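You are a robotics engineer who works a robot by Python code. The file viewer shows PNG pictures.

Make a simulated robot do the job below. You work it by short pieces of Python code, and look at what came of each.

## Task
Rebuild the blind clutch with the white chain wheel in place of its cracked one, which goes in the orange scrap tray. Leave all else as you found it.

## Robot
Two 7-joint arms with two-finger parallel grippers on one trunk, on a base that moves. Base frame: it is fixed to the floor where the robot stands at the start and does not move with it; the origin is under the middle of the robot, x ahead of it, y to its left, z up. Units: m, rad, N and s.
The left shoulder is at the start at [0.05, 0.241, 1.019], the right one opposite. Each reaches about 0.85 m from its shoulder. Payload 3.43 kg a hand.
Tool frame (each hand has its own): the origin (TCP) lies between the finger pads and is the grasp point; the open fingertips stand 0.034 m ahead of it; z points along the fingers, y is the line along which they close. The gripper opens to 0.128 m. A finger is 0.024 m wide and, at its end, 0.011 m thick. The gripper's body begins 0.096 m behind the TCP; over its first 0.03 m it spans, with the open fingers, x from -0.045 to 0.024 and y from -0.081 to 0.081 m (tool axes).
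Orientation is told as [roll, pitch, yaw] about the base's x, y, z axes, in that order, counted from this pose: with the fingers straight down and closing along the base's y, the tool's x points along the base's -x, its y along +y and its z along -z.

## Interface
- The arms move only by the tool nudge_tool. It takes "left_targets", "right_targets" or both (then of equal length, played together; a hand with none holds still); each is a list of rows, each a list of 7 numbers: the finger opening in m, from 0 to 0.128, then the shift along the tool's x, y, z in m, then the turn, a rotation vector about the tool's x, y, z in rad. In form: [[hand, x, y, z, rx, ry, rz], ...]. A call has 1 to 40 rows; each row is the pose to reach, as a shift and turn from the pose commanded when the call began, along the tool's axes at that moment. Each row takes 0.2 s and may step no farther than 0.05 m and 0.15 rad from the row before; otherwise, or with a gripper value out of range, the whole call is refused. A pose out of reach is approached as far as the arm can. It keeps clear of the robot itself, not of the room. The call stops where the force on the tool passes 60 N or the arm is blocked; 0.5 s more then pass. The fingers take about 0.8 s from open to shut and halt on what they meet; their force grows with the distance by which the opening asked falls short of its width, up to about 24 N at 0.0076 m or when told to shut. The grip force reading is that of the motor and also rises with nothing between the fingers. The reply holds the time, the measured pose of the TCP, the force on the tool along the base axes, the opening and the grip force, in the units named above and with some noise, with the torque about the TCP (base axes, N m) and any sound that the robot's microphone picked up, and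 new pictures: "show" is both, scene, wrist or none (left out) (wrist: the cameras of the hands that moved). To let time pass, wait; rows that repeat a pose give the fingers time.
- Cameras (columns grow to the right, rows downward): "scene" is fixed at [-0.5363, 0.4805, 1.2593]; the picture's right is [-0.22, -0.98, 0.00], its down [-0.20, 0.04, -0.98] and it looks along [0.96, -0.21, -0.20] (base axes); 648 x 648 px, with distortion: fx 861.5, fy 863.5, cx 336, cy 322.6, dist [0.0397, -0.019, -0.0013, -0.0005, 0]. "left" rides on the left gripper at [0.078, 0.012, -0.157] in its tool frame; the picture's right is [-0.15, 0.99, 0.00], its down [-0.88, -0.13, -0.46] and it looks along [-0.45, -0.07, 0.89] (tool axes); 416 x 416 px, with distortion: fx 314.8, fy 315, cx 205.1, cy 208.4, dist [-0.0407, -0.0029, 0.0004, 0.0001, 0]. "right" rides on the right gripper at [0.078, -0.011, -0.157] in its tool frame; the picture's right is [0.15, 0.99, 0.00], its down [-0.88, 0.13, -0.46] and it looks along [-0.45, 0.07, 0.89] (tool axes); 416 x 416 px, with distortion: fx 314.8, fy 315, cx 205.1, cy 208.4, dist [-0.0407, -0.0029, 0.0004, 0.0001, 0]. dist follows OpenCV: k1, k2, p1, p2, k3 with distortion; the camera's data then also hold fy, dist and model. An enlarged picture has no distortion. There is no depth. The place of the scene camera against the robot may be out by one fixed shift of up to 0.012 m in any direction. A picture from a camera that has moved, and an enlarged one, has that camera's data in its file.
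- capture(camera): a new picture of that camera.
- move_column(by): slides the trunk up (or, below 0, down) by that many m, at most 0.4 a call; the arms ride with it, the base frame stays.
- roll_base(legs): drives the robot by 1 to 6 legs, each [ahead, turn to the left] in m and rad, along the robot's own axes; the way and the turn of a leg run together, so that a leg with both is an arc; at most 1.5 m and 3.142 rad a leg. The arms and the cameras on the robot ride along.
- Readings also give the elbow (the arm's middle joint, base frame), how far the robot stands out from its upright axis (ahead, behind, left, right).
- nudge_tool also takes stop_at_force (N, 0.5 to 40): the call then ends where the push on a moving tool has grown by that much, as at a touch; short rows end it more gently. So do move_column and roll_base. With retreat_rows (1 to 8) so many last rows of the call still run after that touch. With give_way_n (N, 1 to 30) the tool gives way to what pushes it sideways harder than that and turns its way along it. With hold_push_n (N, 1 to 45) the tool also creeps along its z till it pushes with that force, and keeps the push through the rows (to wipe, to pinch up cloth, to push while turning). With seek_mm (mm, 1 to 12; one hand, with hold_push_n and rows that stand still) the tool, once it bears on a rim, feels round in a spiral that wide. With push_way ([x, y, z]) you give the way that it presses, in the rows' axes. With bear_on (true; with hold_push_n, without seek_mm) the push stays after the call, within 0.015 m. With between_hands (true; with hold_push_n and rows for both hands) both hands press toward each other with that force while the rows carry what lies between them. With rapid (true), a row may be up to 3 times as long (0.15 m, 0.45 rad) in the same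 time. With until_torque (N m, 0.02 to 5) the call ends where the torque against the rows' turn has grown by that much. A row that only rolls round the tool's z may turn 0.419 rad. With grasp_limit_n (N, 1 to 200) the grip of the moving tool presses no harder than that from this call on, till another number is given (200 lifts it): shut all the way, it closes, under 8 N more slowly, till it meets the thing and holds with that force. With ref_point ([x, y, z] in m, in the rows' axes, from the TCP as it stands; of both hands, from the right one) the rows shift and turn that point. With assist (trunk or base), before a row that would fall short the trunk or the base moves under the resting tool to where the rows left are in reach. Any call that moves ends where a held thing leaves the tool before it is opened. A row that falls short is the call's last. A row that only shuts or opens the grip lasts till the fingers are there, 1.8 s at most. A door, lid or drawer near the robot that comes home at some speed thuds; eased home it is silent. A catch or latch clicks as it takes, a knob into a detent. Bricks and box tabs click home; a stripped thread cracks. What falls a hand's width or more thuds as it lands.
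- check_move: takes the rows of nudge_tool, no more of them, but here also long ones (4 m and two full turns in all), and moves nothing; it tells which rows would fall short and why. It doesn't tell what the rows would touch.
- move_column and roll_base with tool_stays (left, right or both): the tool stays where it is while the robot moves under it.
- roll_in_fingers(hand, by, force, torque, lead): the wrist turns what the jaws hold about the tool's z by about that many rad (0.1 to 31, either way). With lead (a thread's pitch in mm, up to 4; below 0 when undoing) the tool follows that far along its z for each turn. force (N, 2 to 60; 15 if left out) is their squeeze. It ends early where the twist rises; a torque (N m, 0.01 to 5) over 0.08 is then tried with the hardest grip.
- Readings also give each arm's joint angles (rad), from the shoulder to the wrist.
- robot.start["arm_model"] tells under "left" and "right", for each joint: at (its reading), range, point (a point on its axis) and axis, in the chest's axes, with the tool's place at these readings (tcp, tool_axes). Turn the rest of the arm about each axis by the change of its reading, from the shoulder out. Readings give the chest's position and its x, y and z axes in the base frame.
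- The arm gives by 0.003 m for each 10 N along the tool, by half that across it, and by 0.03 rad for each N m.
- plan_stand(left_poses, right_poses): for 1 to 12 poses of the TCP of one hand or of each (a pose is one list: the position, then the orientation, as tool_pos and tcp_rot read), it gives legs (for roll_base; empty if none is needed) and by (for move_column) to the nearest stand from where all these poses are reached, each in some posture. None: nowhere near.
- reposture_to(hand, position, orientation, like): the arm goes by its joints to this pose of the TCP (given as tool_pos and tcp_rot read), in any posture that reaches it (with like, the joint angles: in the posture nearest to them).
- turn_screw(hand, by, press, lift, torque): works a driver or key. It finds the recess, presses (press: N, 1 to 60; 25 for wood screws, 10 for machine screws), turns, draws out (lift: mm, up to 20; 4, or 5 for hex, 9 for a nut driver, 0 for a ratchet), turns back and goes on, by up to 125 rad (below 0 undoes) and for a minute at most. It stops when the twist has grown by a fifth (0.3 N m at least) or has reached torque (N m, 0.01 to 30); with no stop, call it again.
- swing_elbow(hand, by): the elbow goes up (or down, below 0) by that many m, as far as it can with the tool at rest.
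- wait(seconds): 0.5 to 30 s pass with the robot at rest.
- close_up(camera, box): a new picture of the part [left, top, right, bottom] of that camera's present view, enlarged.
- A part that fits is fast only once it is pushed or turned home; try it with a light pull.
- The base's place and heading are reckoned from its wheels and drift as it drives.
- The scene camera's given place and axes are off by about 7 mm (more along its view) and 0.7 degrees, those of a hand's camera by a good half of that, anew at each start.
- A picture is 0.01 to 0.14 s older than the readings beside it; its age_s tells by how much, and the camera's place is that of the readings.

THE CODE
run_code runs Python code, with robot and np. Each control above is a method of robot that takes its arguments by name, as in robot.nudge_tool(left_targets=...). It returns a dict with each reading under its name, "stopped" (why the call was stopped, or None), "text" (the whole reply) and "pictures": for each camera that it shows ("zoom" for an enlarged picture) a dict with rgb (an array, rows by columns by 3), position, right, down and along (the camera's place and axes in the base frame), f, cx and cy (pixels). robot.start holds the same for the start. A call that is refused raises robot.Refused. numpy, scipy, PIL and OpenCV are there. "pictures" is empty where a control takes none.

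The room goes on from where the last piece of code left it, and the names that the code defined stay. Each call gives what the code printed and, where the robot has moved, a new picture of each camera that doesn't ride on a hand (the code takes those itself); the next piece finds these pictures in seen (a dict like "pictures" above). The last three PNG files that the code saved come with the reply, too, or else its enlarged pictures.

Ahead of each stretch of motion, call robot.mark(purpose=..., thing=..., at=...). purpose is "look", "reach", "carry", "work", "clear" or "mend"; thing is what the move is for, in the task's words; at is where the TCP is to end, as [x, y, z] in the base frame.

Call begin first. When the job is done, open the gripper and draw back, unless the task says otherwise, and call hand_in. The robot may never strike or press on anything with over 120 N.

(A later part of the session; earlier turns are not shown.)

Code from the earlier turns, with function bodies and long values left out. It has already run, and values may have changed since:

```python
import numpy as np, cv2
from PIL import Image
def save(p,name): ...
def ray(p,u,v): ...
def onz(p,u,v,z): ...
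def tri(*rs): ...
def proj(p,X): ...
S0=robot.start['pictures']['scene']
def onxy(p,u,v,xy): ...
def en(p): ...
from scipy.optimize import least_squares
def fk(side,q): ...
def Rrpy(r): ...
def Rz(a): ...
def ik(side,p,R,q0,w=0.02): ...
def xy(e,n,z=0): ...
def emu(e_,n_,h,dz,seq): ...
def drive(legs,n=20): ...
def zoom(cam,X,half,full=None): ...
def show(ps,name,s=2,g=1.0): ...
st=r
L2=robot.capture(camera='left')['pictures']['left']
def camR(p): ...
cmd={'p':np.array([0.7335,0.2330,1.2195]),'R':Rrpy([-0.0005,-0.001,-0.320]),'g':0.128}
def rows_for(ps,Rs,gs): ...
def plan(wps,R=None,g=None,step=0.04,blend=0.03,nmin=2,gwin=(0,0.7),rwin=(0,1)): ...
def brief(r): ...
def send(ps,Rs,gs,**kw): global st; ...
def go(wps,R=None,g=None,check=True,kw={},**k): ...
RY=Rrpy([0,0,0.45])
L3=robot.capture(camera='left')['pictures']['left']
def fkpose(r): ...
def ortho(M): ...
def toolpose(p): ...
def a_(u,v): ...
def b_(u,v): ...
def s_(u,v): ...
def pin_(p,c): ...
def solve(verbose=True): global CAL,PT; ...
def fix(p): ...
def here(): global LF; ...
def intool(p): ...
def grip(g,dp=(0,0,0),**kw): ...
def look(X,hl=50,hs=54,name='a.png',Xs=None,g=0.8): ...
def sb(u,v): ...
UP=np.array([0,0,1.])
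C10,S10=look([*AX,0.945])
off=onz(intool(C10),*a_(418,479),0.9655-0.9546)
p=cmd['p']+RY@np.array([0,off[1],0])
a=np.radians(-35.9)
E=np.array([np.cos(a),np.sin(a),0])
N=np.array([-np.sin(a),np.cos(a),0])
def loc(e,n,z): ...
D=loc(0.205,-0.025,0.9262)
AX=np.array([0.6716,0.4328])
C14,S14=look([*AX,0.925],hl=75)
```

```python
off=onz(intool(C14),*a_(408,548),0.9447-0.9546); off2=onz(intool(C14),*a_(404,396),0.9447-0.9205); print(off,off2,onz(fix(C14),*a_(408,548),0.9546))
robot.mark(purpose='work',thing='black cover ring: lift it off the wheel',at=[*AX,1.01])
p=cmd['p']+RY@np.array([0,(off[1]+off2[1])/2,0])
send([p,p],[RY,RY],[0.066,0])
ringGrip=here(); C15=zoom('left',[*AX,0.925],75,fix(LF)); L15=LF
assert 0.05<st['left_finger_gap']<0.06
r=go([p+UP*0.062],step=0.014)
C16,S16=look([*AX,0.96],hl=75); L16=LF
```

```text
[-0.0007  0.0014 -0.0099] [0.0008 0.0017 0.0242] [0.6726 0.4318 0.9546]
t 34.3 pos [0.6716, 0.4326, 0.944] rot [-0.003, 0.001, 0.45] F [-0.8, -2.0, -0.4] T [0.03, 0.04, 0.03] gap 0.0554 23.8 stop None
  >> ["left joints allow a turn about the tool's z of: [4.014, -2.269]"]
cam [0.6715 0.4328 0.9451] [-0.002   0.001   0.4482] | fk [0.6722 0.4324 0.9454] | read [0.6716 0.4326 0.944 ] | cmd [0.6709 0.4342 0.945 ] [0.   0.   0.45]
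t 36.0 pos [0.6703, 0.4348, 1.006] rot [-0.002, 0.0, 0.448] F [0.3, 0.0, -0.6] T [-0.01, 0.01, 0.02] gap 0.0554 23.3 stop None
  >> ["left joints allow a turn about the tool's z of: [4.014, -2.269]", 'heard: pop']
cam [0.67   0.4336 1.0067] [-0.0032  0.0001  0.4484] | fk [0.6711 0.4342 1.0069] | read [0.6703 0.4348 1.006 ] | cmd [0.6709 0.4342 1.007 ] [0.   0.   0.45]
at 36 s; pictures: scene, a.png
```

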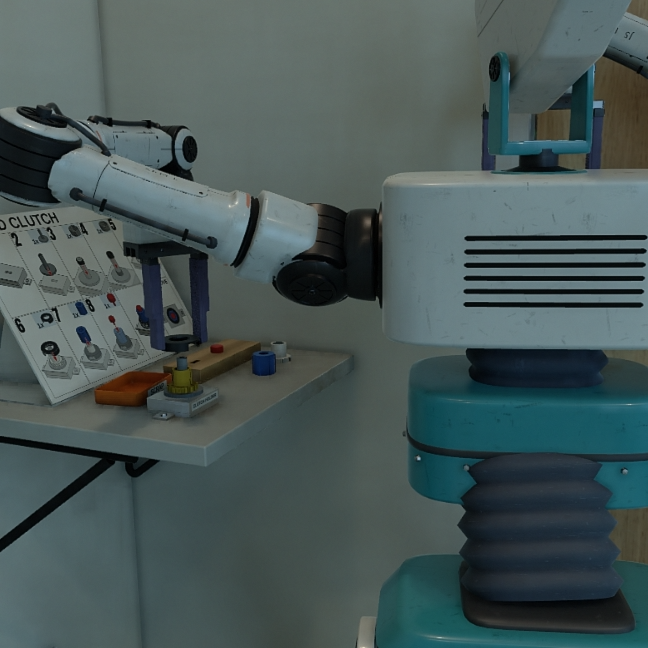

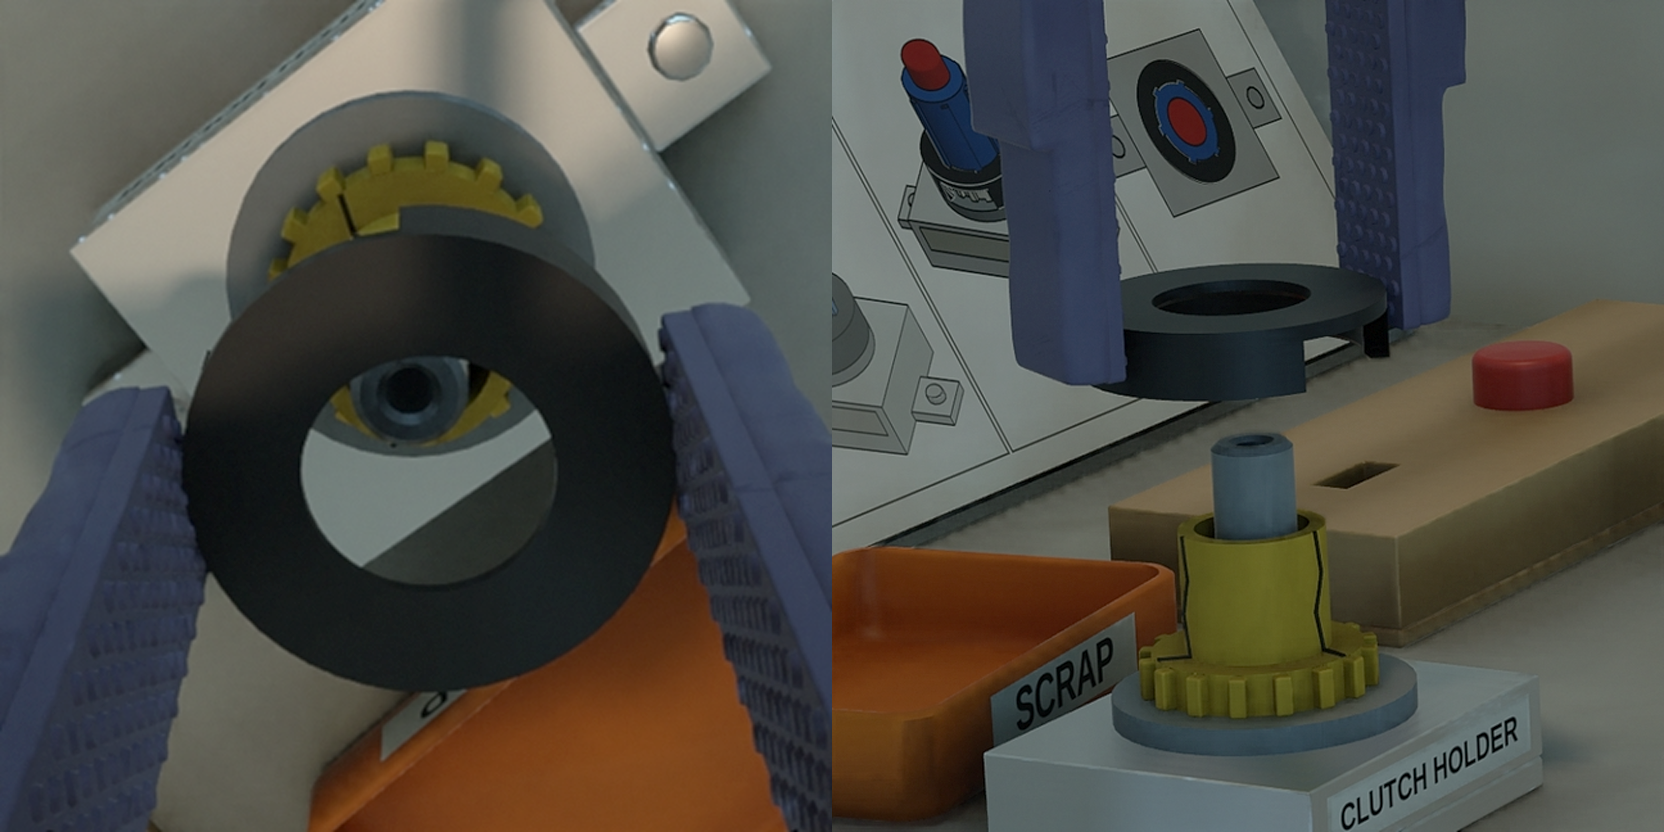

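```python
def resync_z(pxy):
    p,_=here(); cmd['p']=np.array([pxy[0],pxy[1],(p[2]+st['left_tool_pos'][2]+fkpose(st)[0][2])/3])
    return p
G=loc(0.125,-0.035,0.9193)
robot.mark(purpose='carry',thing='black cover ring to the shelf',at=list(G))
go([[*G[:2],1.007],G+UP*0.008],RY,step=0.04,blend=0.045)
r=go([G-UP*0.003],step=0.003,kw=dict(stop_at_force=2.5))
if r['stopped']: ringRestMeas=resync_z(G)
ringRest=cmd['p'].copy()
C17,S17=look(G-UP*0.025,hl=75); L17=LF
```

```text
t 37.8 pos [0.7547, 0.3311, 0.9274] rot [0.002, 0.0, 0.449] F [0.3, 0.5, -0.1] T [0.03, 0.0, 0.01] gap 0.0554 24.3 stop None
  >> ["left joints allow a turn about the tool's z of: [4.363, -2.094]"]
t 39.6 pos [0.7524, 0.3325, 0.9177] rot [0.002, 0.0, 0.449] F [-0.1, -0.1, 0.4] T [0.0, -0.01, 0.01] gap 0.0554 24.2 stop stopped in row 5 (left hand): the force on the tool changed by as much as was asked; the commanded pose now lies on the row's line, as far along as the tool got
  >> ["left joints allow a turn about the tool's z of: [4.363, -2.094]", "stopped in row 5 (left hand): the force on the tool changed by as much as was asked; the commanded pose now lies on the row's line, as far along as the tool got"]
cam [0.7534 0.3314 0.9183] [ 0.0018 -0.0006  0.4481] | fk [0.7526 0.3317 0.9179] | read [0.7524 0.3325 0.9177] | cmd [0.7524 0.3325 0.9177] [0.   0.   0.45]
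cam [0.7534 0.3314 0.9183] [ 0.0018 -0.0006  0.4481] | fk [0.7526 0.3317 0.9179] | read [0.7524 0.3325 0.9177] | cmd [0.7521 0.3311 0.918 ] [0.   0.   0.45]
at 40 s; pictures: scene, a.png
```

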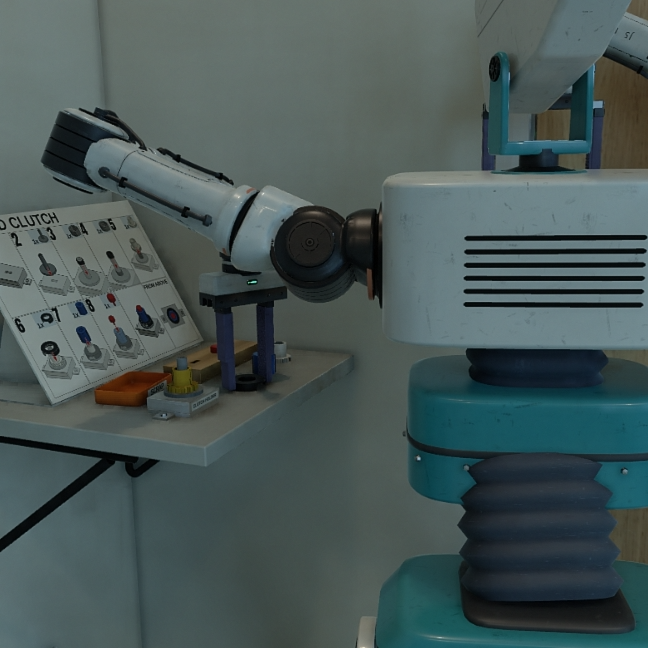

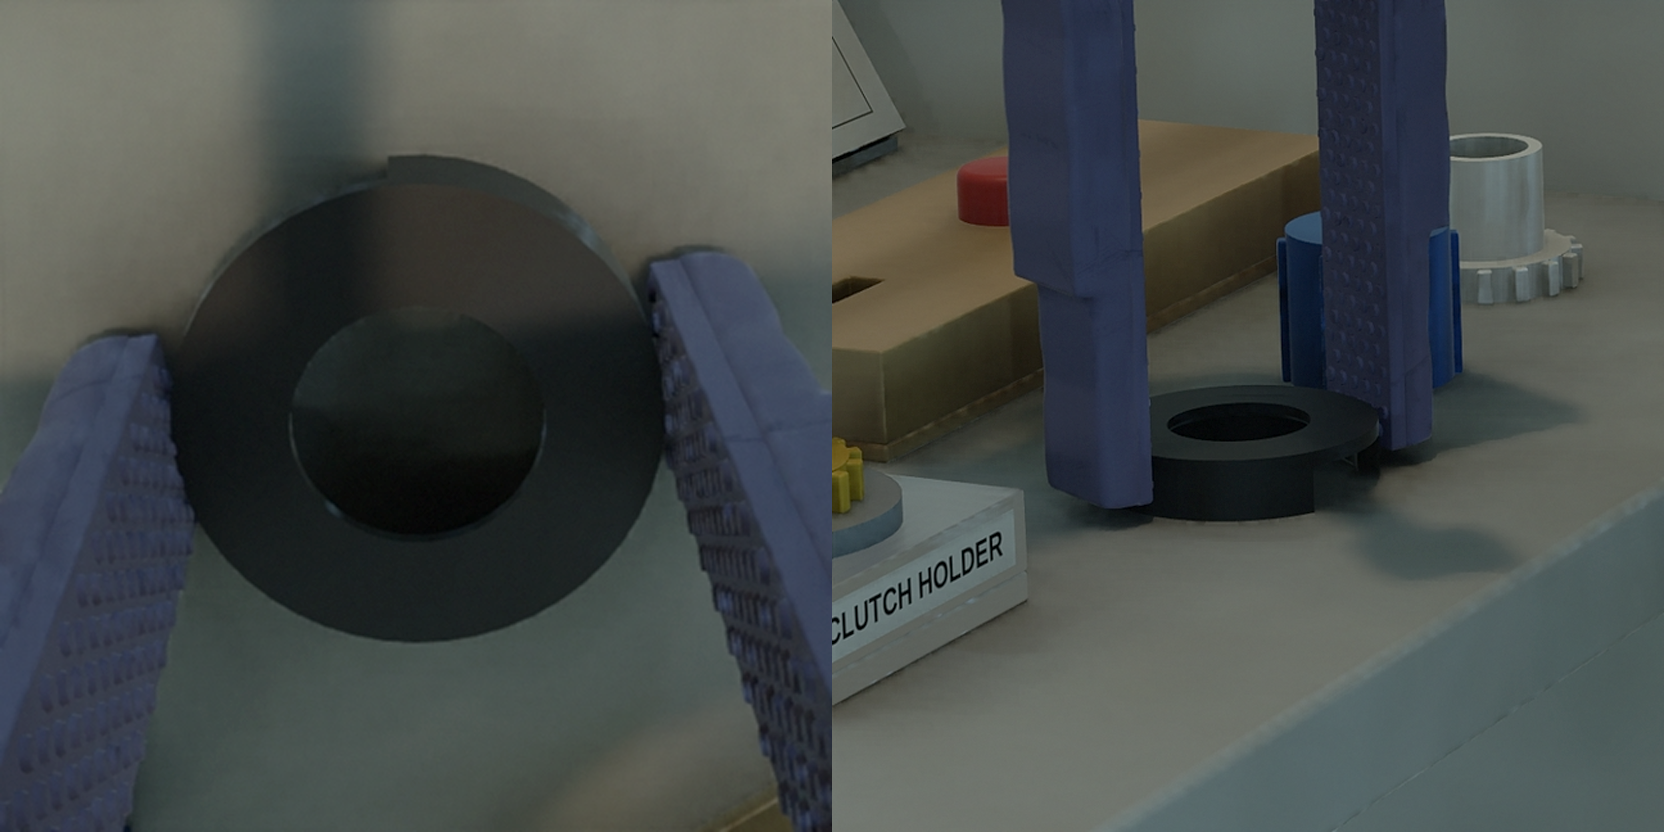

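```python
robot.mark(purpose='clear',thing='black cover ring',at=list(cmd['p']+UP*0.04))
grip(0.068)
robot.mark(purpose='reach',thing='cracked chain wheel',at=[*AX,0.955])
cmd['p']=cmd['p']+np.array([0.0003,-0.0004,0])
r=go([[*cmd['p'][:2],1.012],[*AX,1.018],[*AX,0.955]],g=0.048,gwin=(0.2,1),step=0.04,blend=0.03)
C18,S18=look([*AX,0.93],hl=60); L18=LF
```

```text
t 40.3 pos [0.7523, 0.3326, 0.9177] rot [0.002, 0.0, 0.449] F [0.4, 0.7, 0.5] T [0.01, 0.03, 0.0] gap 0.0684 0.1 stop None
  >> ["left joints allow a turn about the tool's z of: [4.363, -2.094]"]
t 43.0 pos [0.6722, 0.434, 0.954] rot [0.0, 0.0, 0.449] F [0.5, 0.0, 0.5] T [0.0, 0.02, -0.01] gap 0.0482 0.1 stop None
  >> ["left joints allow a turn about the tool's z of: [4.014, -2.269]"]
cam [0.6727 0.4338 0.9537] [0.001  0.0004 0.4478] | fk [0.6732 0.4348 0.9541] | read [0.6722 0.434  0.954 ] | cmd [0.6716 0.4328 0.955 ] [0.   0.   0.45]
at 43 s; pictures: scene, a.png
```

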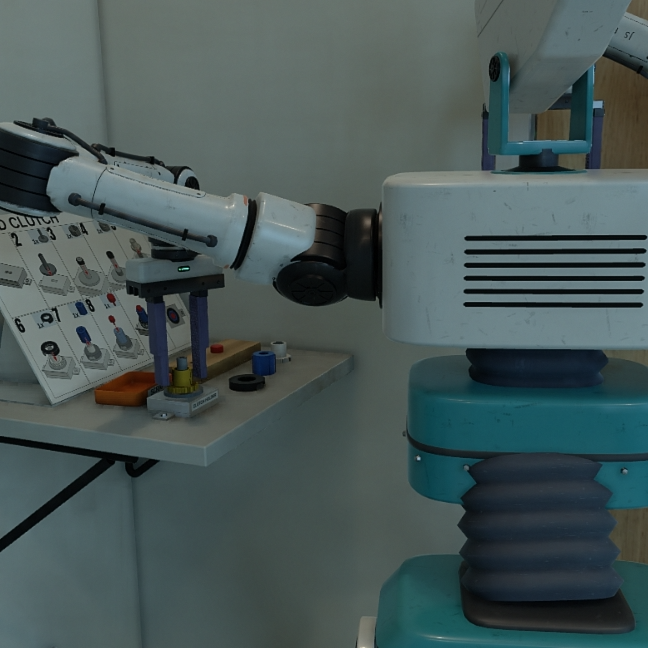

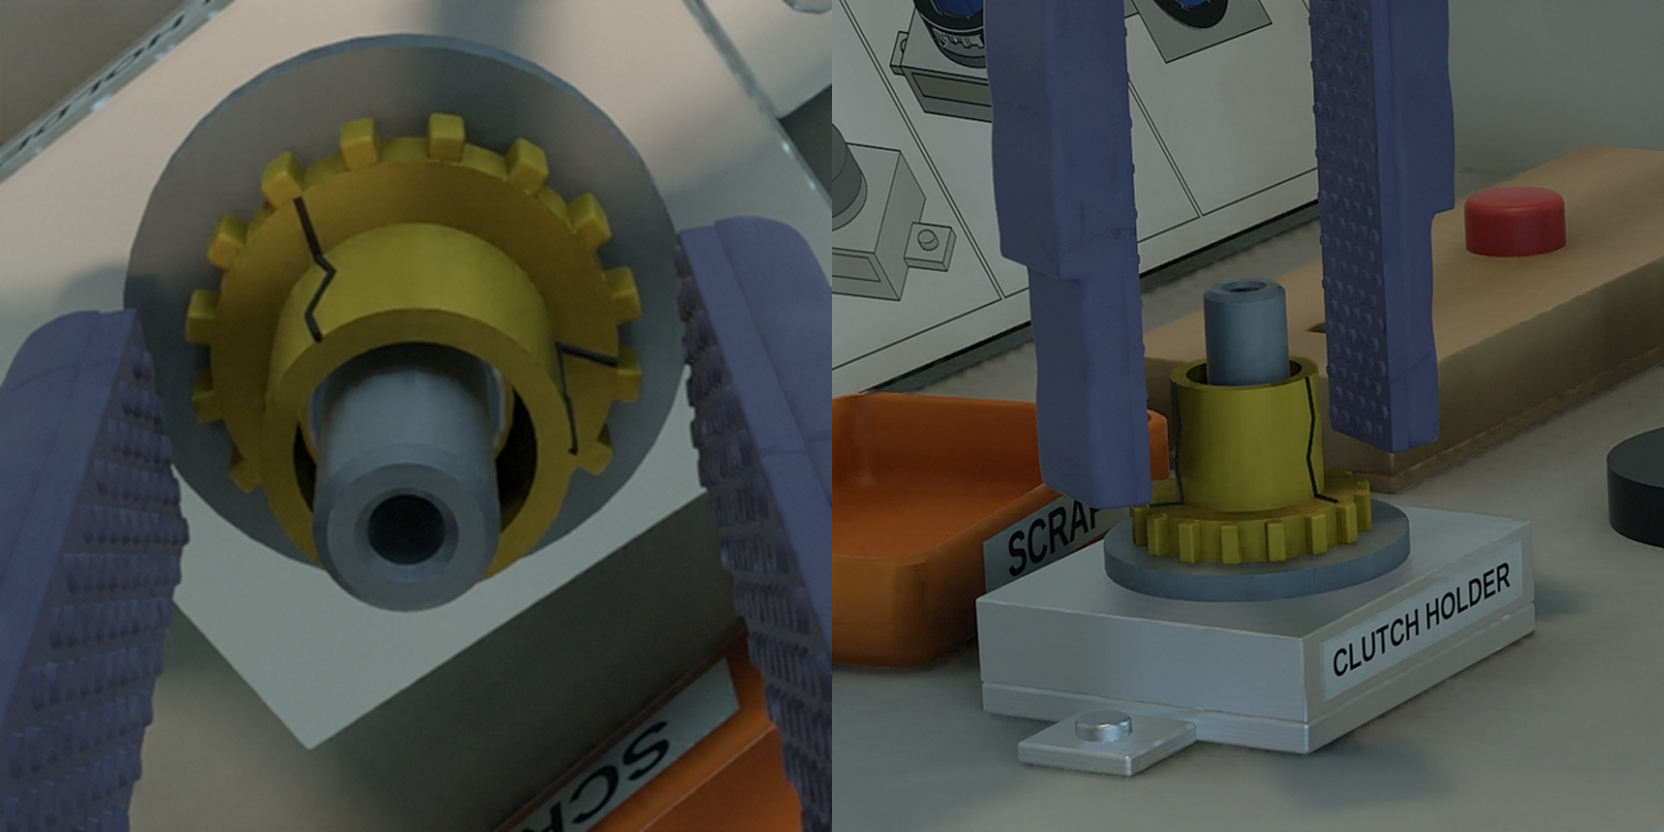

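```python
off=onz(intool(C18),*a_(407,530),0.954-0.9546); off2=onz(intool(C18),*a_(415,455),0.954-0.9385); print(off,off2,onz(fix(C18),*a_(407,530),0.9546))
robot.mark(purpose='work',thing='cracked chain wheel: lift it off the spindle',at=[*AX,1.017])
p=cmd['p']+RY@np.array([0,-0.0006,0])
send([p,p],[RY,RY],[0.036,0])
wheelGrip=here(); C19=zoom('left',[*AX,0.93],60,fix(LF)); L19=LF
assert 0.022<st['left_finger_gap']<0.03
r=go([p+UP*0.023],step=0.008)
C20,S20=look([*AX,0.935],hl=70); L20=LF
```

```text
[ 0.0019 -0.0013 -0.0006] [ 0.0013 -0.0007  0.0155] [0.6714 0.4317 0.9546]
t 43.8 pos [0.6722, 0.4347, 0.9548] rot [0.0, 0.0, 0.449] F [0.0, 0.4, -0.6] T [-0.02, 0.05, 0.01] gap 0.0259 23.6 stop None
  >> ["left joints allow a turn about the tool's z of: [4.014, -2.269]"]
cam [0.6725 0.4346 0.9544] [ 0.0009 -0.0002  0.4485] | fk [0.6734 0.4346 0.9551] | read [0.6722 0.4347 0.9548] | cmd [0.6719 0.4323 0.955 ] [0.   0.   0.45]
t 44.9 pos [0.6719, 0.4339, 0.9787] rot [0.001, 0.001, 0.448] F [0.2, -0.2, 0.6] T [-0.03, 0.01, 0.01] gap 0.0259 23.7 stop None
  >> ["left joints allow a turn about the tool's z of: [4.014, -2.269]"]
cam [0.6727 0.4342 0.9794] [-0.001  -0.0006  0.4484] | fk [0.6728 0.4346 0.9792] | read [0.6719 0.4339 0.9787] | cmd [0.6719 0.4323 0.978 ] [0.   0.   0.45]
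at 45 s; pictures: scene, a.png
```

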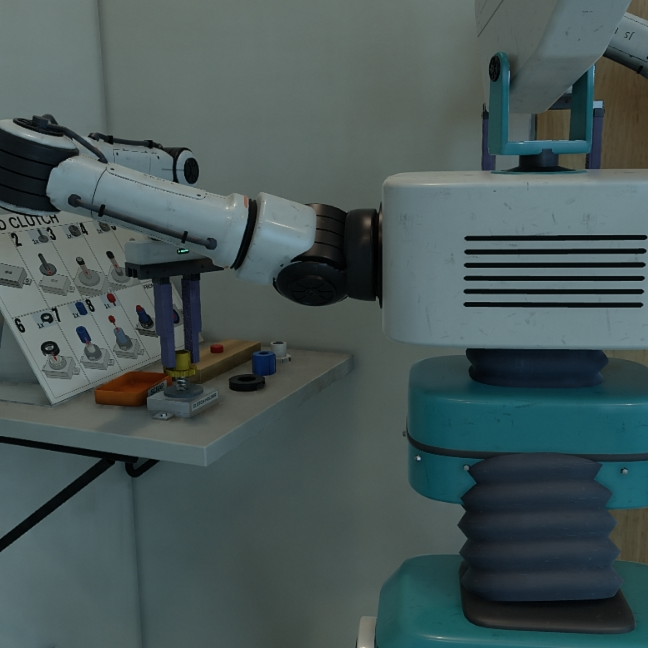

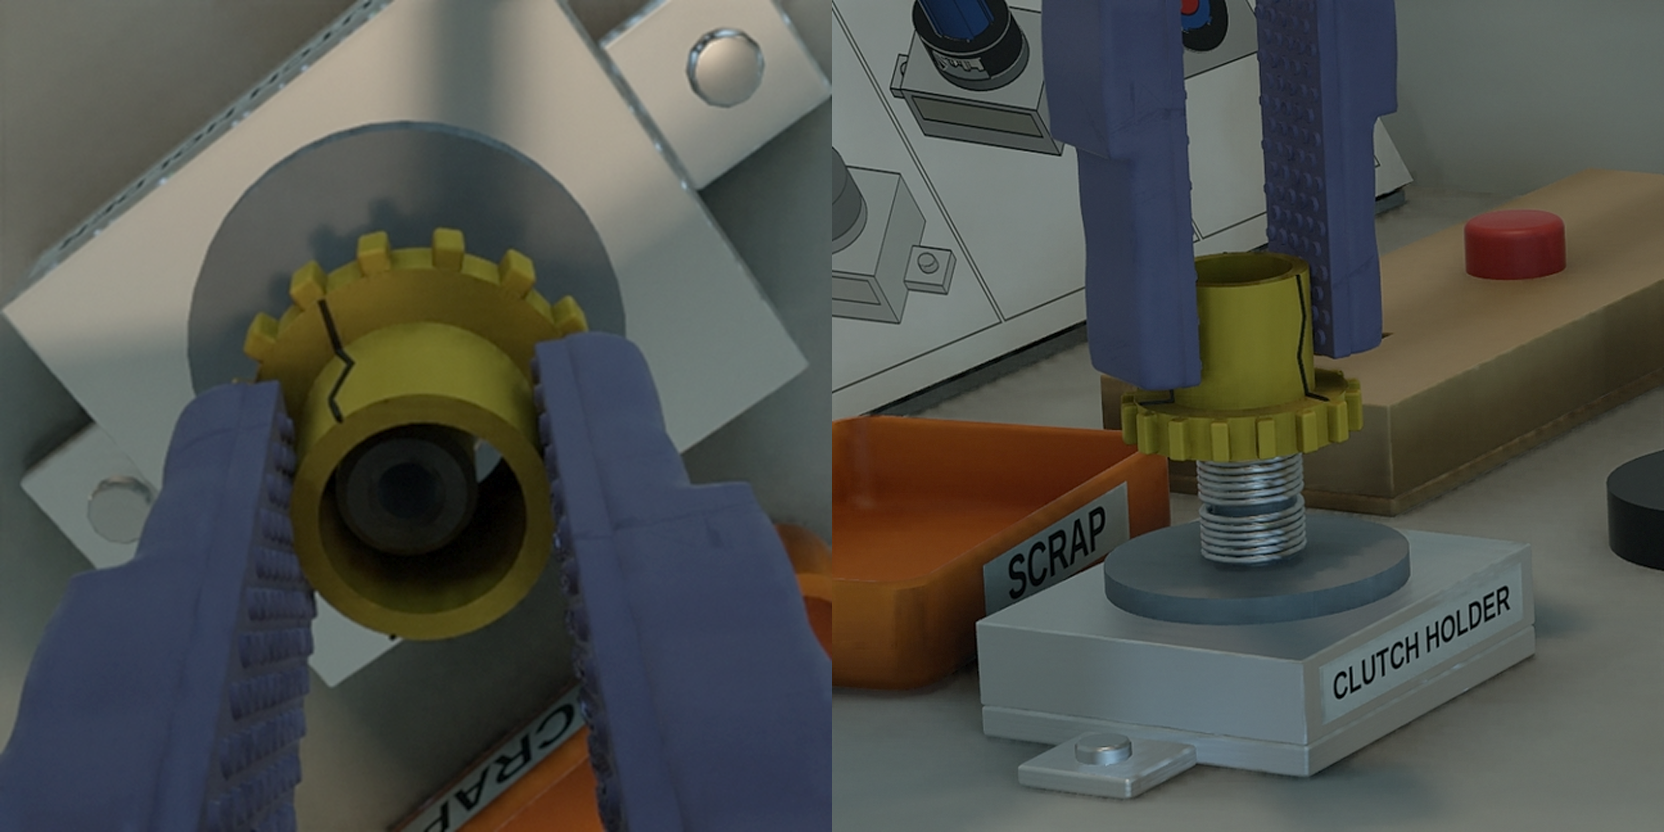

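```python
def lc(p): d=p-np.array([0.6714,0.4327,0]); return np.array([d@E,d@N,p[2]])
for p,u,v in [(L2,708/2,141/2),(L2,820/2,147/2),(L3,380/2,468/2),(L3,464/2,549/2),(S0,93,390.5),(S0,143,393.5),(S0,131,371)]:
    print(lc(onz(fix(p),u,v,0.901)))
print('card',lc(onz(fix(S0),52,404,0.881)),lc(onz(fix(S0),203,342,0.881)))
print('wall',[lc(onz(fix(L2),u/2,v/2,0.881)) for u,v in [(392,438),(708,483)]], 'skirt',[lc(onz(fix(L2),u/2,v/2,0.0)) for u,v in [(290,223),(418,240)]],'wheel',lc(PT['wheel']),'blk',lc(PT['blk']))
show([L20],'a.png')
```

```text
[0.0835 0.0695 0.901 ]
[0.0728 0.1507 0.901 ]
[0.0789 0.0717 0.901 ]
[0.0735 0.1471 0.901 ]
[-0.0311  0.1342  0.901 ]
[-0.0189  0.056   0.901 ]
[0.0783 0.1478 0.901 ]
card [-0.0534  0.1917  0.881 ] [0.362  0.1926 0.881 ]
wall [array([ 0.3644, -0.1138,  0.881 ]), array([0.3652, 0.186 , 0.881 ])] skirt [array([ 0.3653, -0.3576,  0.    ]), array([ 0.3581, -0.0825,  0.    ])] wheel [ 0.2847 -0.0078  0.912 ] blk [0.3092 0.0405 0.9047]
at 45 s; pictures: a.png
```

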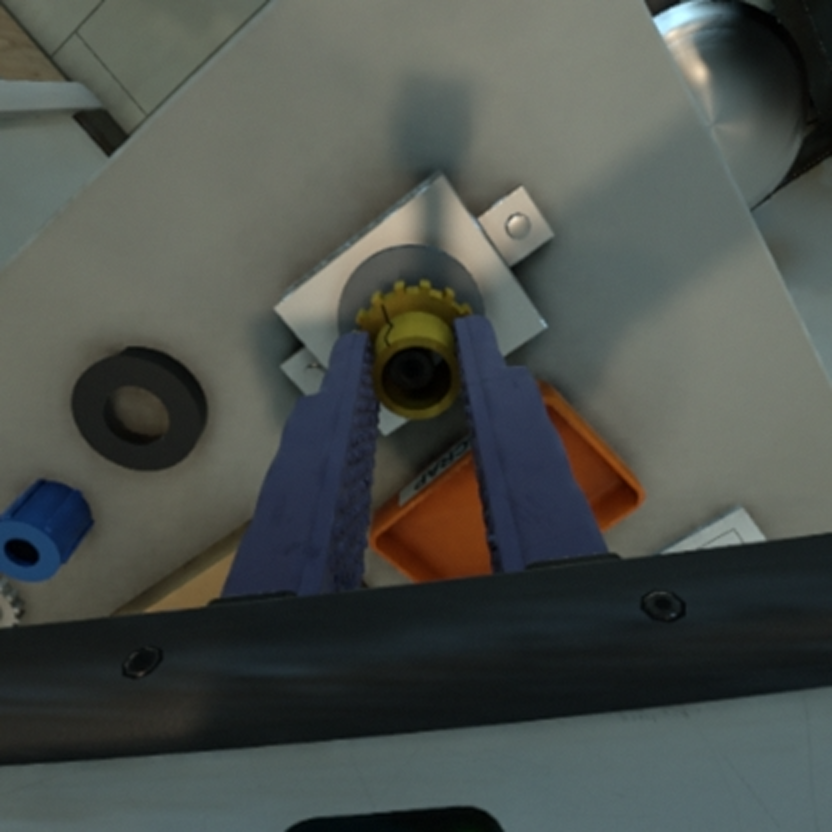

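```python
Tt=loc(0.026,0.102,0.9305)
robot.mark(purpose='carry',thing='cracked chain wheel to the orange scrap tray',at=list(Tt))
go([[*cmd['p'][:2],1.028],[*Tt[:2],1.02],Tt+UP*0.008],RY,step=0.028,blend=0.022)
r=go([Tt-UP*0.005],step=0.003,kw=dict(stop_at_force=2.5))
if r['stopped']: resync_z(Tt)
C21,S21=look(Tt-UP*0.025,hl=100,Xs=[0.70,0.47,0.92],hs=64); L21=LF
```

```text
t 47.4 pos [0.7527, 0.501, 0.937] rot [0.0, 0.001, 0.45] F [0.6, -0.7, -0.1] T [-0.01, 0.02, -0.02] gap 0.0259 24.6 stop None
  >> ["left joints allow a turn about the tool's z of: [3.665, -2.793]"]
t 48.9 pos [0.7513, 0.5006, 0.9317] rot [0.0, 0.001, 0.45] F [0.4, 0.4, 0.3] T [0.0, -0.01, -0.01] gap 0.0259 24.1 stop stopped in row 5 (left hand): the force on the tool changed by as much as was asked; the commanded pose now lies on the row's line, as far along as the tool got
  >> ["left joints allow a turn about the tool's z of: [3.84, -2.793]", "stopped in row 5 (left hand): the force on the tool changed by as much as was asked; the commanded pose now lies on the row's line, as far along as the tool got"]
cam [0.7527 0.5002 0.931 ] [-0.0015  0.0005  0.4475] | fk [0.7516 0.5009 0.9312] | read [0.7513 0.5006 0.9317] | cmd [0.7513 0.5006 0.9317] [0.   0.   0.45]
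cam [0.7527 0.5002 0.931 ] [-0.0015  0.0005  0.4475] | fk [0.7516 0.5009 0.9312] | read [0.7513 0.5006 0.9317] | cmd [0.7523 0.5001 0.9313] [0.   0.   0.45]
at 49 s; pictures: scene, a.png
```

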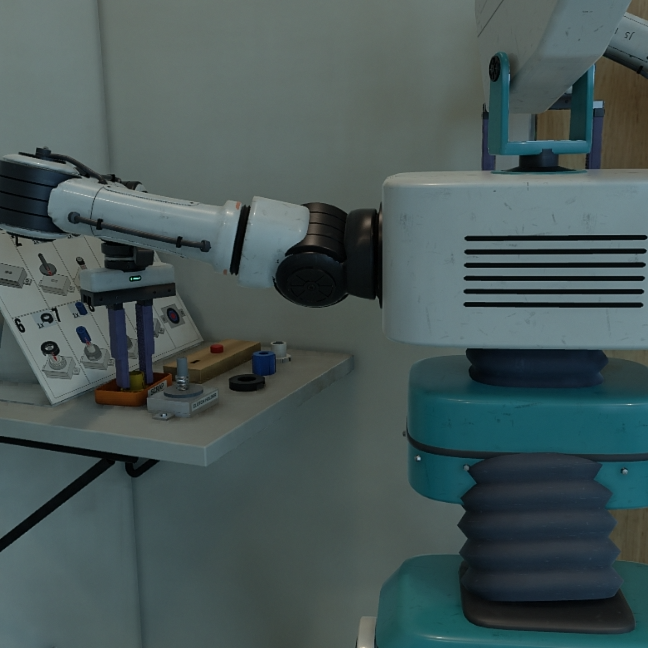

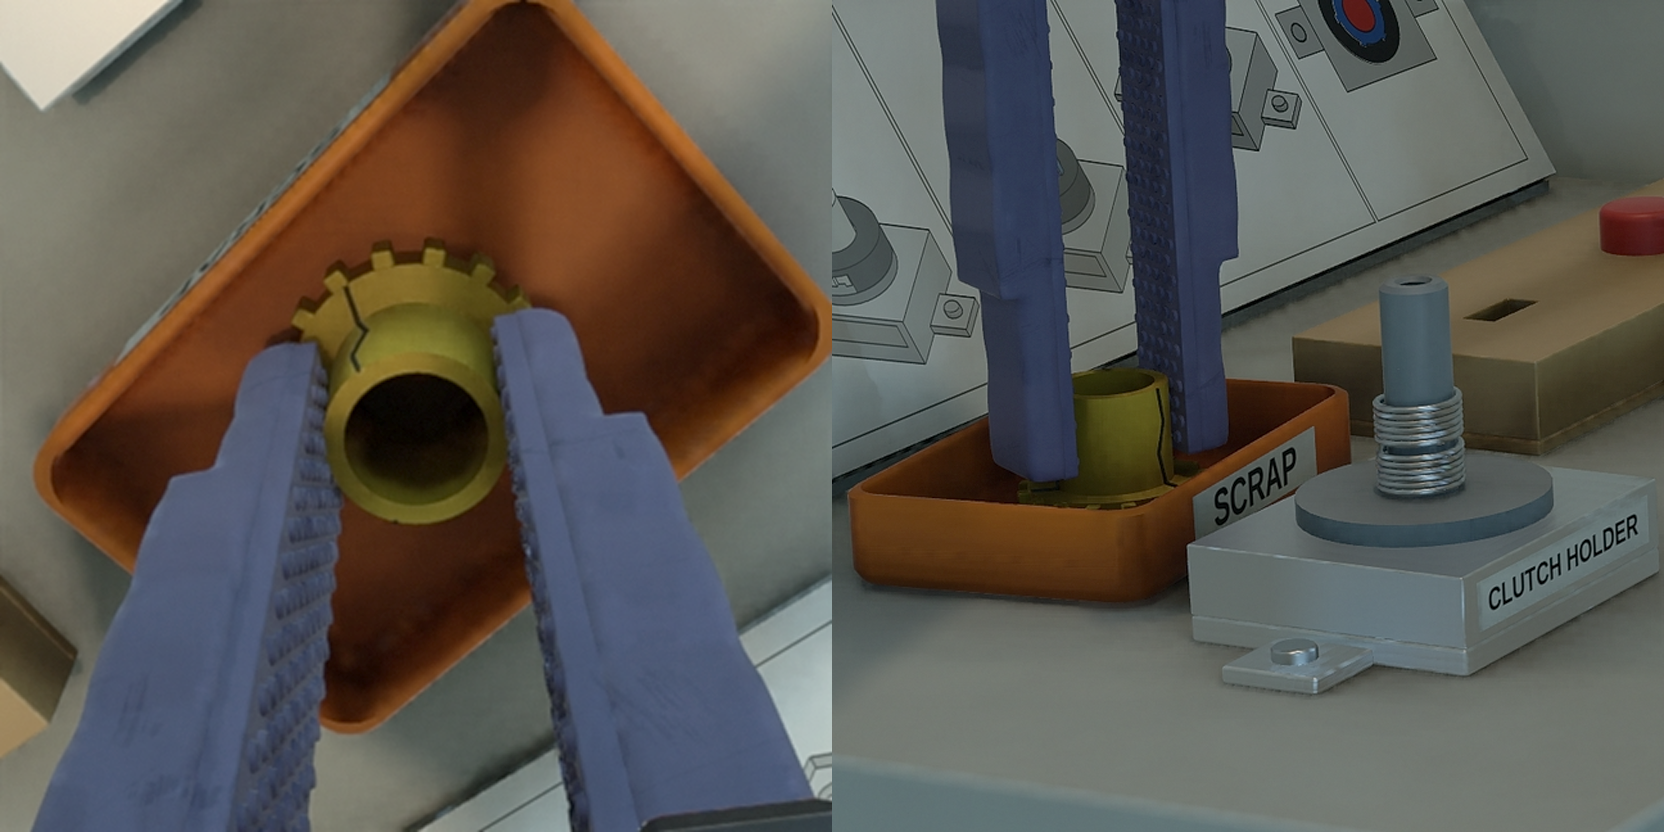

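```python
robot.mark(purpose='clear',thing='cracked chain wheel',at=list(cmd['p']+UP*0.04))
grip(0.040)
RW=Rrpy([0,0,-0.6]); Wp=np.array([0.8972,0.2588,0.9295])
robot.mark(purpose='reach',thing='white chain wheel',at=list(Wp))
r=go([[*cmd['p'][:2],1.0],[*Wp[:2],1.0],Wp],RW,g=0.05,gwin=(0.2,1),rwin=(0.09,0.72),step=0.045,blend=0.035)
print(r['left_joint angles'])
C22,S22=look(Wp-UP*0.025,hl=60); L22=LF
```

```text
t 49.6 pos [0.7512, 0.5005, 0.9317] rot [0.0, 0.001, 0.45] F [0.2, -0.3, -0.7] T [0.01, -0.01, 0.0] gap 0.0401 0.0 stop None
  >> ["left joints allow a turn about the tool's z of: [3.84, -2.793]"]
t 53.6 pos [0.8988, 0.2612, 0.9305] rot [0.004, -0.001, -0.593] F [-0.2, -0.7, -0.1] T [0.0, 0.01, 0.0] gap 0.0496 0.0 stop None
  >> ["left joints allow a turn about the tool's z of: [3.142, -2.793]"]
[1.503, 0.899, -1.328, 1.323, 1.478, -1.744, 0.136]
cam [0.8992 0.2619 0.9315] [ 0.004  -0.0001 -0.5947] | fk [0.8997 0.2626 0.9322] | read [0.8988 0.2612 0.9305] | cmd [0.8972 0.2588 0.9295] [ 0.   0.  -0.6]
at 54 s; pictures: scene, a.png
```

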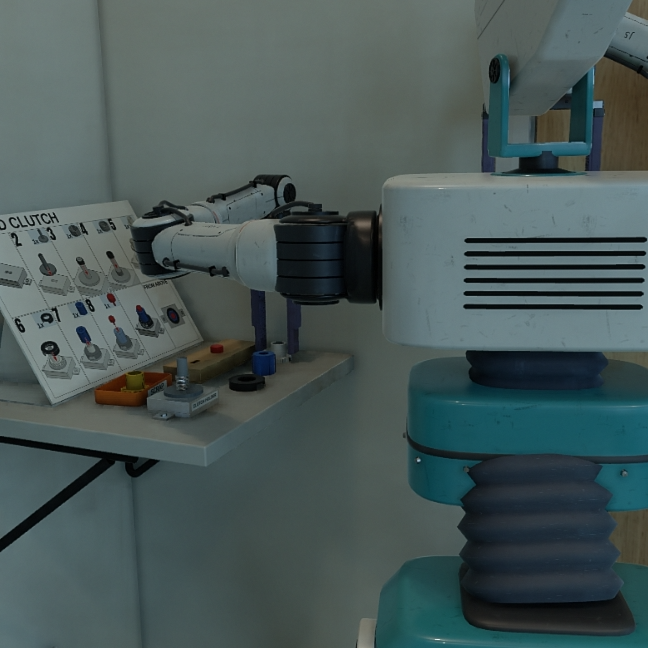

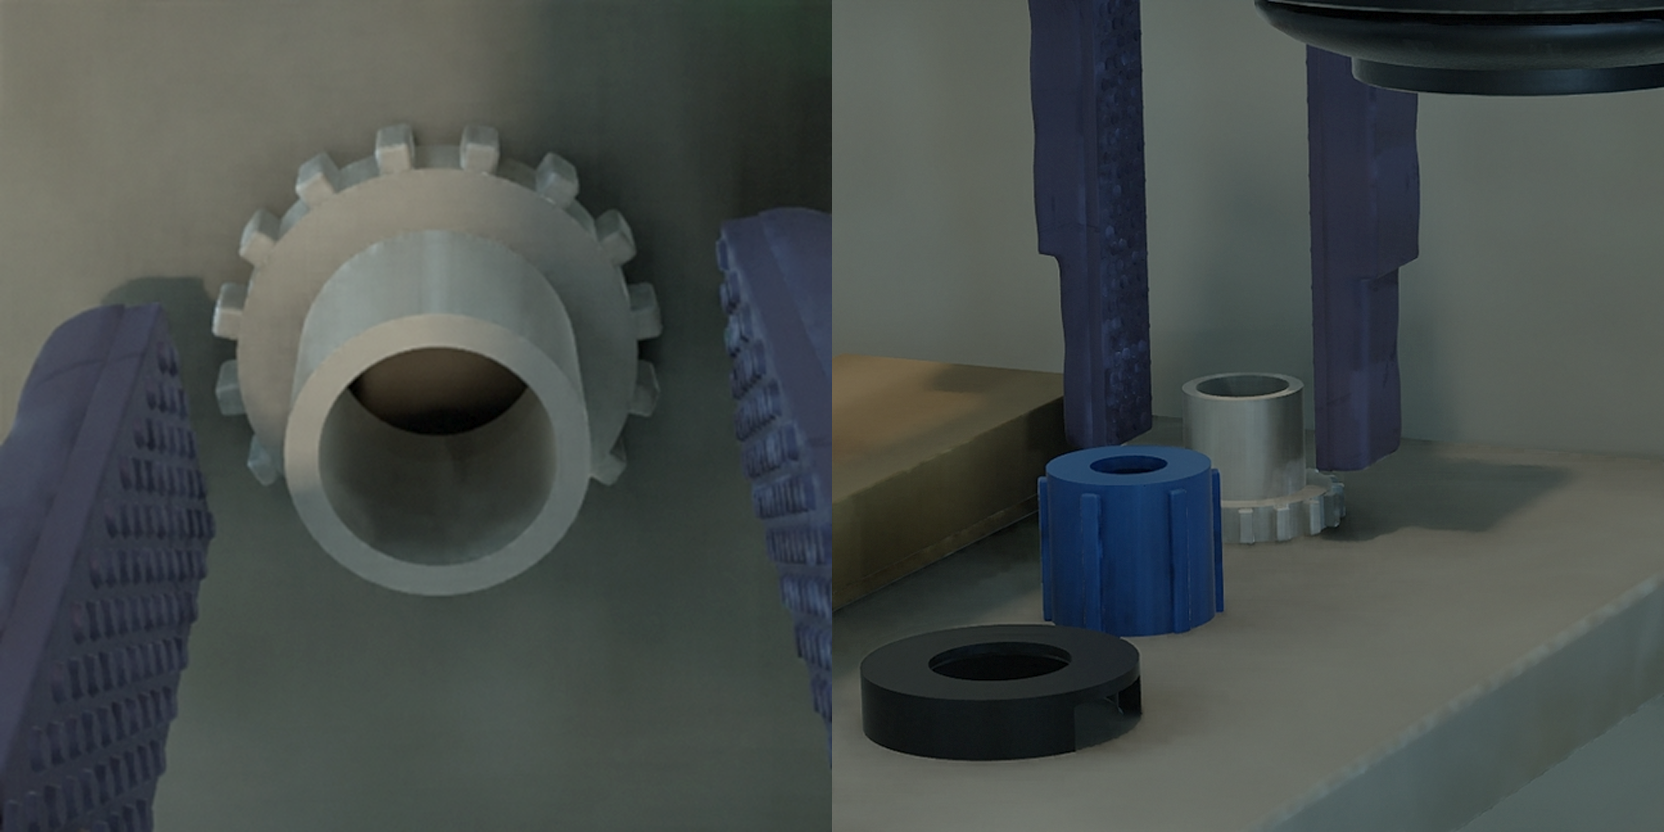

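```python
off=onz(intool(C22),*a_(438,455),0.931-0.912); print(off,onz(fix(C22),*a_(438,455),0.912))
cmd['R']=Rrpy([0.002,0,-0.598])
p=cmd['p']+RW@np.array([off[0]*0.7,off[1],0.001])
send([p,p],[RW,RW],[0.036,0])
newGrip=here(); C23=zoom('left',Wp-UP*0.025,60,fix(LF))
assert 0.022<st['left_finger_gap']<0.03
robot.mark(purpose='carry',thing='white chain wheel onto the spindle',at=[*AX,0.956])
AXc=np.array([0.6713,0.4318])
r=go([[*p[:2],1.025],[*AXc,1.035],[*AXc,1.014]],RY,rwin=(0.3,0.95),step=0.045,blend=0.045)
print(r['left_joint angles'],r['left_elbow'])
C24,S24=look([*AX,0.96],hl=70); L24=LF
```

```text
[-0.0007 -0.002   0.019 ] [0.8988 0.2597 0.912 ]
t 54.5 pos [0.8966, 0.2596, 0.9306] rot [-0.004, -0.003, -0.602] F [-0.1, 1.0, 0.9] T [0.02, 0.01, -0.01] gap 0.0258 23.7 stop None
  >> ["left joints allow a turn about the tool's z of: [3.142, -2.793]"]
cam [0.8969 0.2603 0.9308] [-0.0037 -0.0031 -0.6033] | fk [0.8973 0.2605 0.9311] | read [0.8966 0.2596 0.9306] | cmd [0.8964 0.2568 0.9285] [ 0.   0.  -0.6]
t 58.2 pos [0.6708, 0.4327, 1.0136] rot [0.002, 0.0, 0.449] F [-0.5, -0.9, 0.1] T [0.0, 0.0, 0.01] gap 0.0258 23.8 stop None
  >> ["left joints allow a turn about the tool's z of: [4.014, -1.745]"]
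[1.487, 1.792, -1.066, 2.122, 1.819, -1.918, 1.145] [0.4426, 0.5987, 1.1422]
cam [0.6714 0.433  1.0131] [-0.      0.0001  0.4463] | fk [0.6711 0.4312 1.0133] | read [0.6708 0.4327 1.0136] | cmd [0.6713 0.4318 1.014 ] [0.   0.   0.45]
at 58 s; pictures: scene, a.png
```

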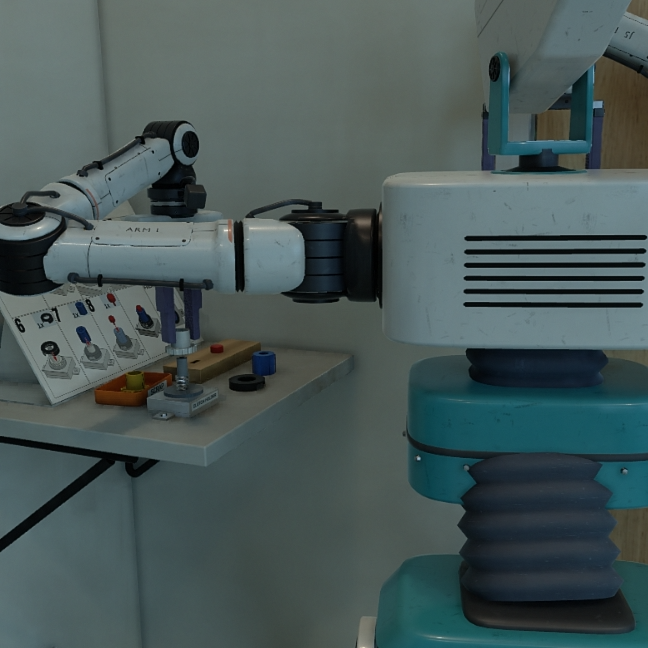

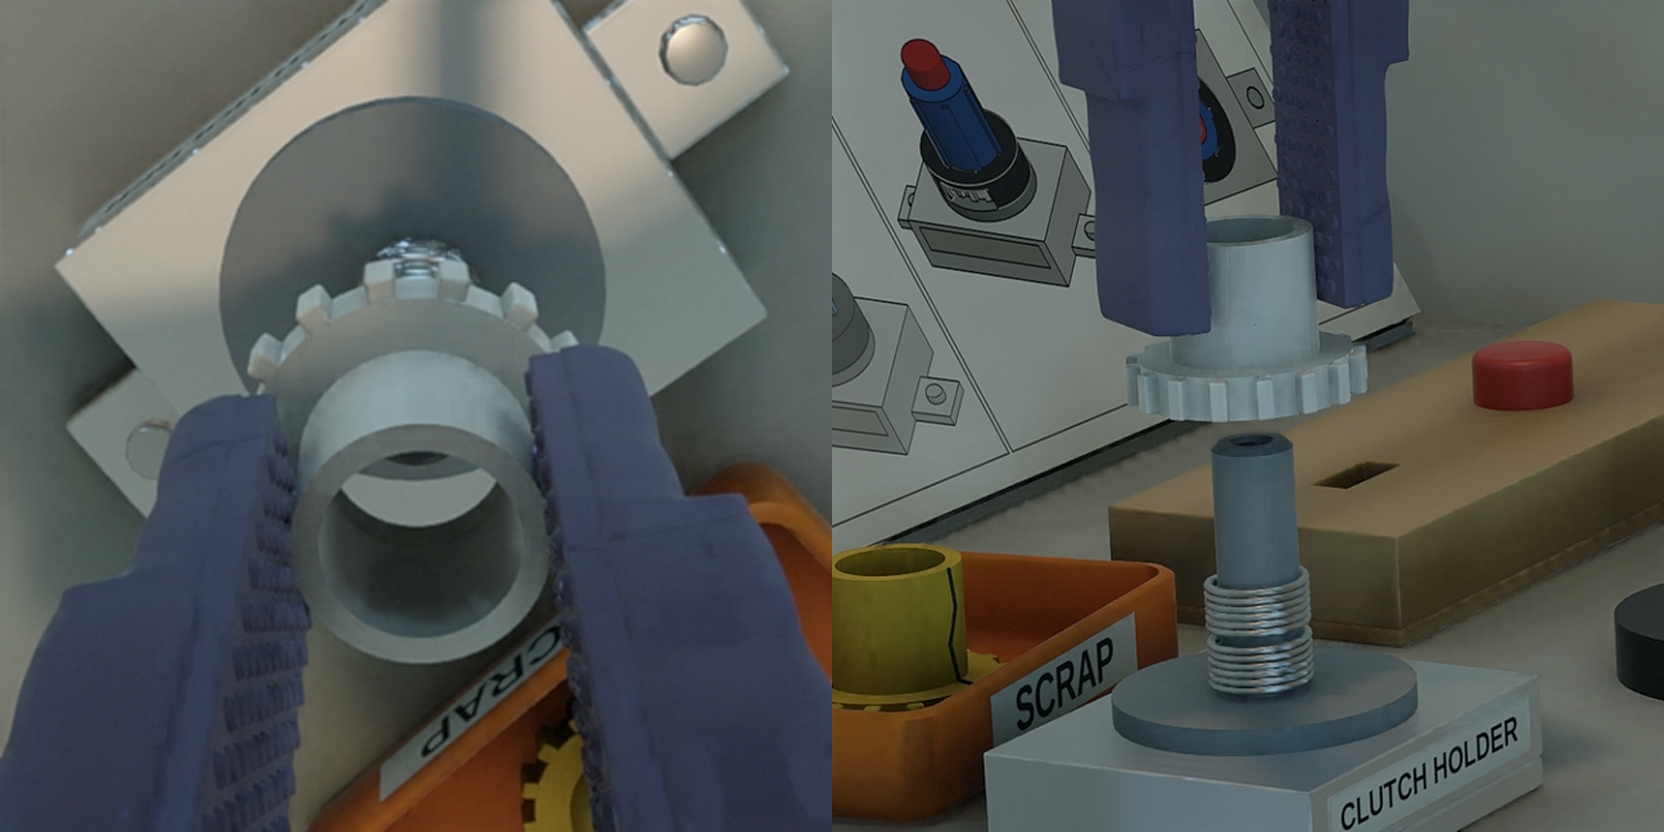

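```python
from scipy.ndimage import map_coordinates, gaussian_filter
def circ(c,r,n=120,a0=0,a1=360):
    t=np.radians(np.linspace(a0,a1,n)); return np.array(c)+r*np.stack([np.cos(t),np.sin(t),0*t],1)
def fitc(p,c,r,arcs=((0,360),),w=0.0012,fixr=False):
    im=gaussian_filter(p['rgb'].astype(float),(0.8,0.8,0)); c=np.array(c,float)
    for it in range(3):
        pts=[]; ww=w if it==0 else w*0.6
        for a0,a1 in arcs:
            for t in np.radians(np.arange(a0,a1,3)):
                rr=r+np.linspace(-ww,ww,41); X=c+rr[:,None]*np.array([np.cos(t),np.sin(t),0]); uv=proj(p,X)
                v=np.stack([map_coordinates(im[...,k],[uv[:,1],uv[:,0]],order=1) for k in range(3)],1)
                g=np.linalg.norm(np.gradient(v,axis=0),axis=1); pts.append(X[np.argmax(g)][:2])
        pts=np.array(pts)
        s=least_squares(lambda x:(np.linalg.norm(pts-x[:2],axis=1)-(r if fixr else x[2]))*1000,[c[0],c[1],r],loss='cauchy',f_scale=0.1)
        c[:2]=s.x[:2]; r=r if fixr else s.x[2]
    return c,round(r,5),round(float(np.median(np.abs(s.fun))),3)
def overlay(p,cs,name='b.png',s=2):
    im=cv2.resize(p['rgb'],None,fx=s,fy=s,interpolation=cv2.INTER_CUBIC).copy()
    for c,r in cs:
        for u,v in proj(p,circ(c,r,72)): cv2.circle(im,(int(round((u+.5)*s-.5)),int(round((v+.5)*s-.5))),1,(0,255,0),-1)
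    Image.fromarray(im).save(name)
F=fix(C24); zt_=toolpose(L24)[0][2]
wt=fitc(F,onz(F,*a_(423,544),zt_-0.0188),0.0107); print('wheel top',wt)
wb=fitc(F,[*wt[0][:2],zt_-0.0498],wt[1],arcs=((-20,60),),fixr=True); print('wheel bottom',wb)
dc=fitc(F,[*AX,0.9074],0.028,arcs=((105,150),(250,290)),w=0.002); print('disc top',dc)
db=fitc(F,[*dc[0][:2],0.9026],0.028,arcs=((150,250),),fixr=True,w=0.002); print('disc bottom',db)
print('spindle far edge',fitc(F,[*AX,0.9535],0.0076,arcs=((-20,60),),fixr=True))
print(onz(F,*a_(694,51),0.8878),PT['bA'],onz(F,*a_(55,265),0.9026),PT['hFF'],onz(F,*a_(768,315),0.9026),PT['hBN'])
print('scene',onxy(fix(S24),*sb(1246.5,380),AX),onxy(fix(S24),*sb(1253,455),AX),onxy(fix(S24),*sb(1257.5,600),AX))
overlay(F,[wt[:2],wb[:2],dc[:2],db[:2],([*AX,0.9535],0.0076)])
```

```text
wheel top (array([0.673 , 0.4337, 0.9943]), np.float64(0.0105), 0.039)
wheel bottom (array([0.6736, 0.4336, 0.9633]), np.float64(0.0105), 0.056)
disc top (array([0.6722, 0.433 , 0.9074]), np.float64(0.02787), 0.064)
disc bottom (array([0.6727, 0.4332, 0.9026]), 0.028, 0.004)
spindle far edge (array([0.6712, 0.4324, 0.9535]), 0.0076, 0.323)
[0.6303 0.4633 0.8878] [0.6295 0.4632 0.8878] [0.6843 0.3822 0.9026] [0.6833 0.3815 0.9025] [0.6607 0.4845 0.9026] [0.6597 0.4841 0.9027]
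scene [0.6716 0.4331 0.9662] [0.6716 0.4327 0.952 ] [0.6716 0.4333 0.9244]
at 58 s; pictures: b.png
```

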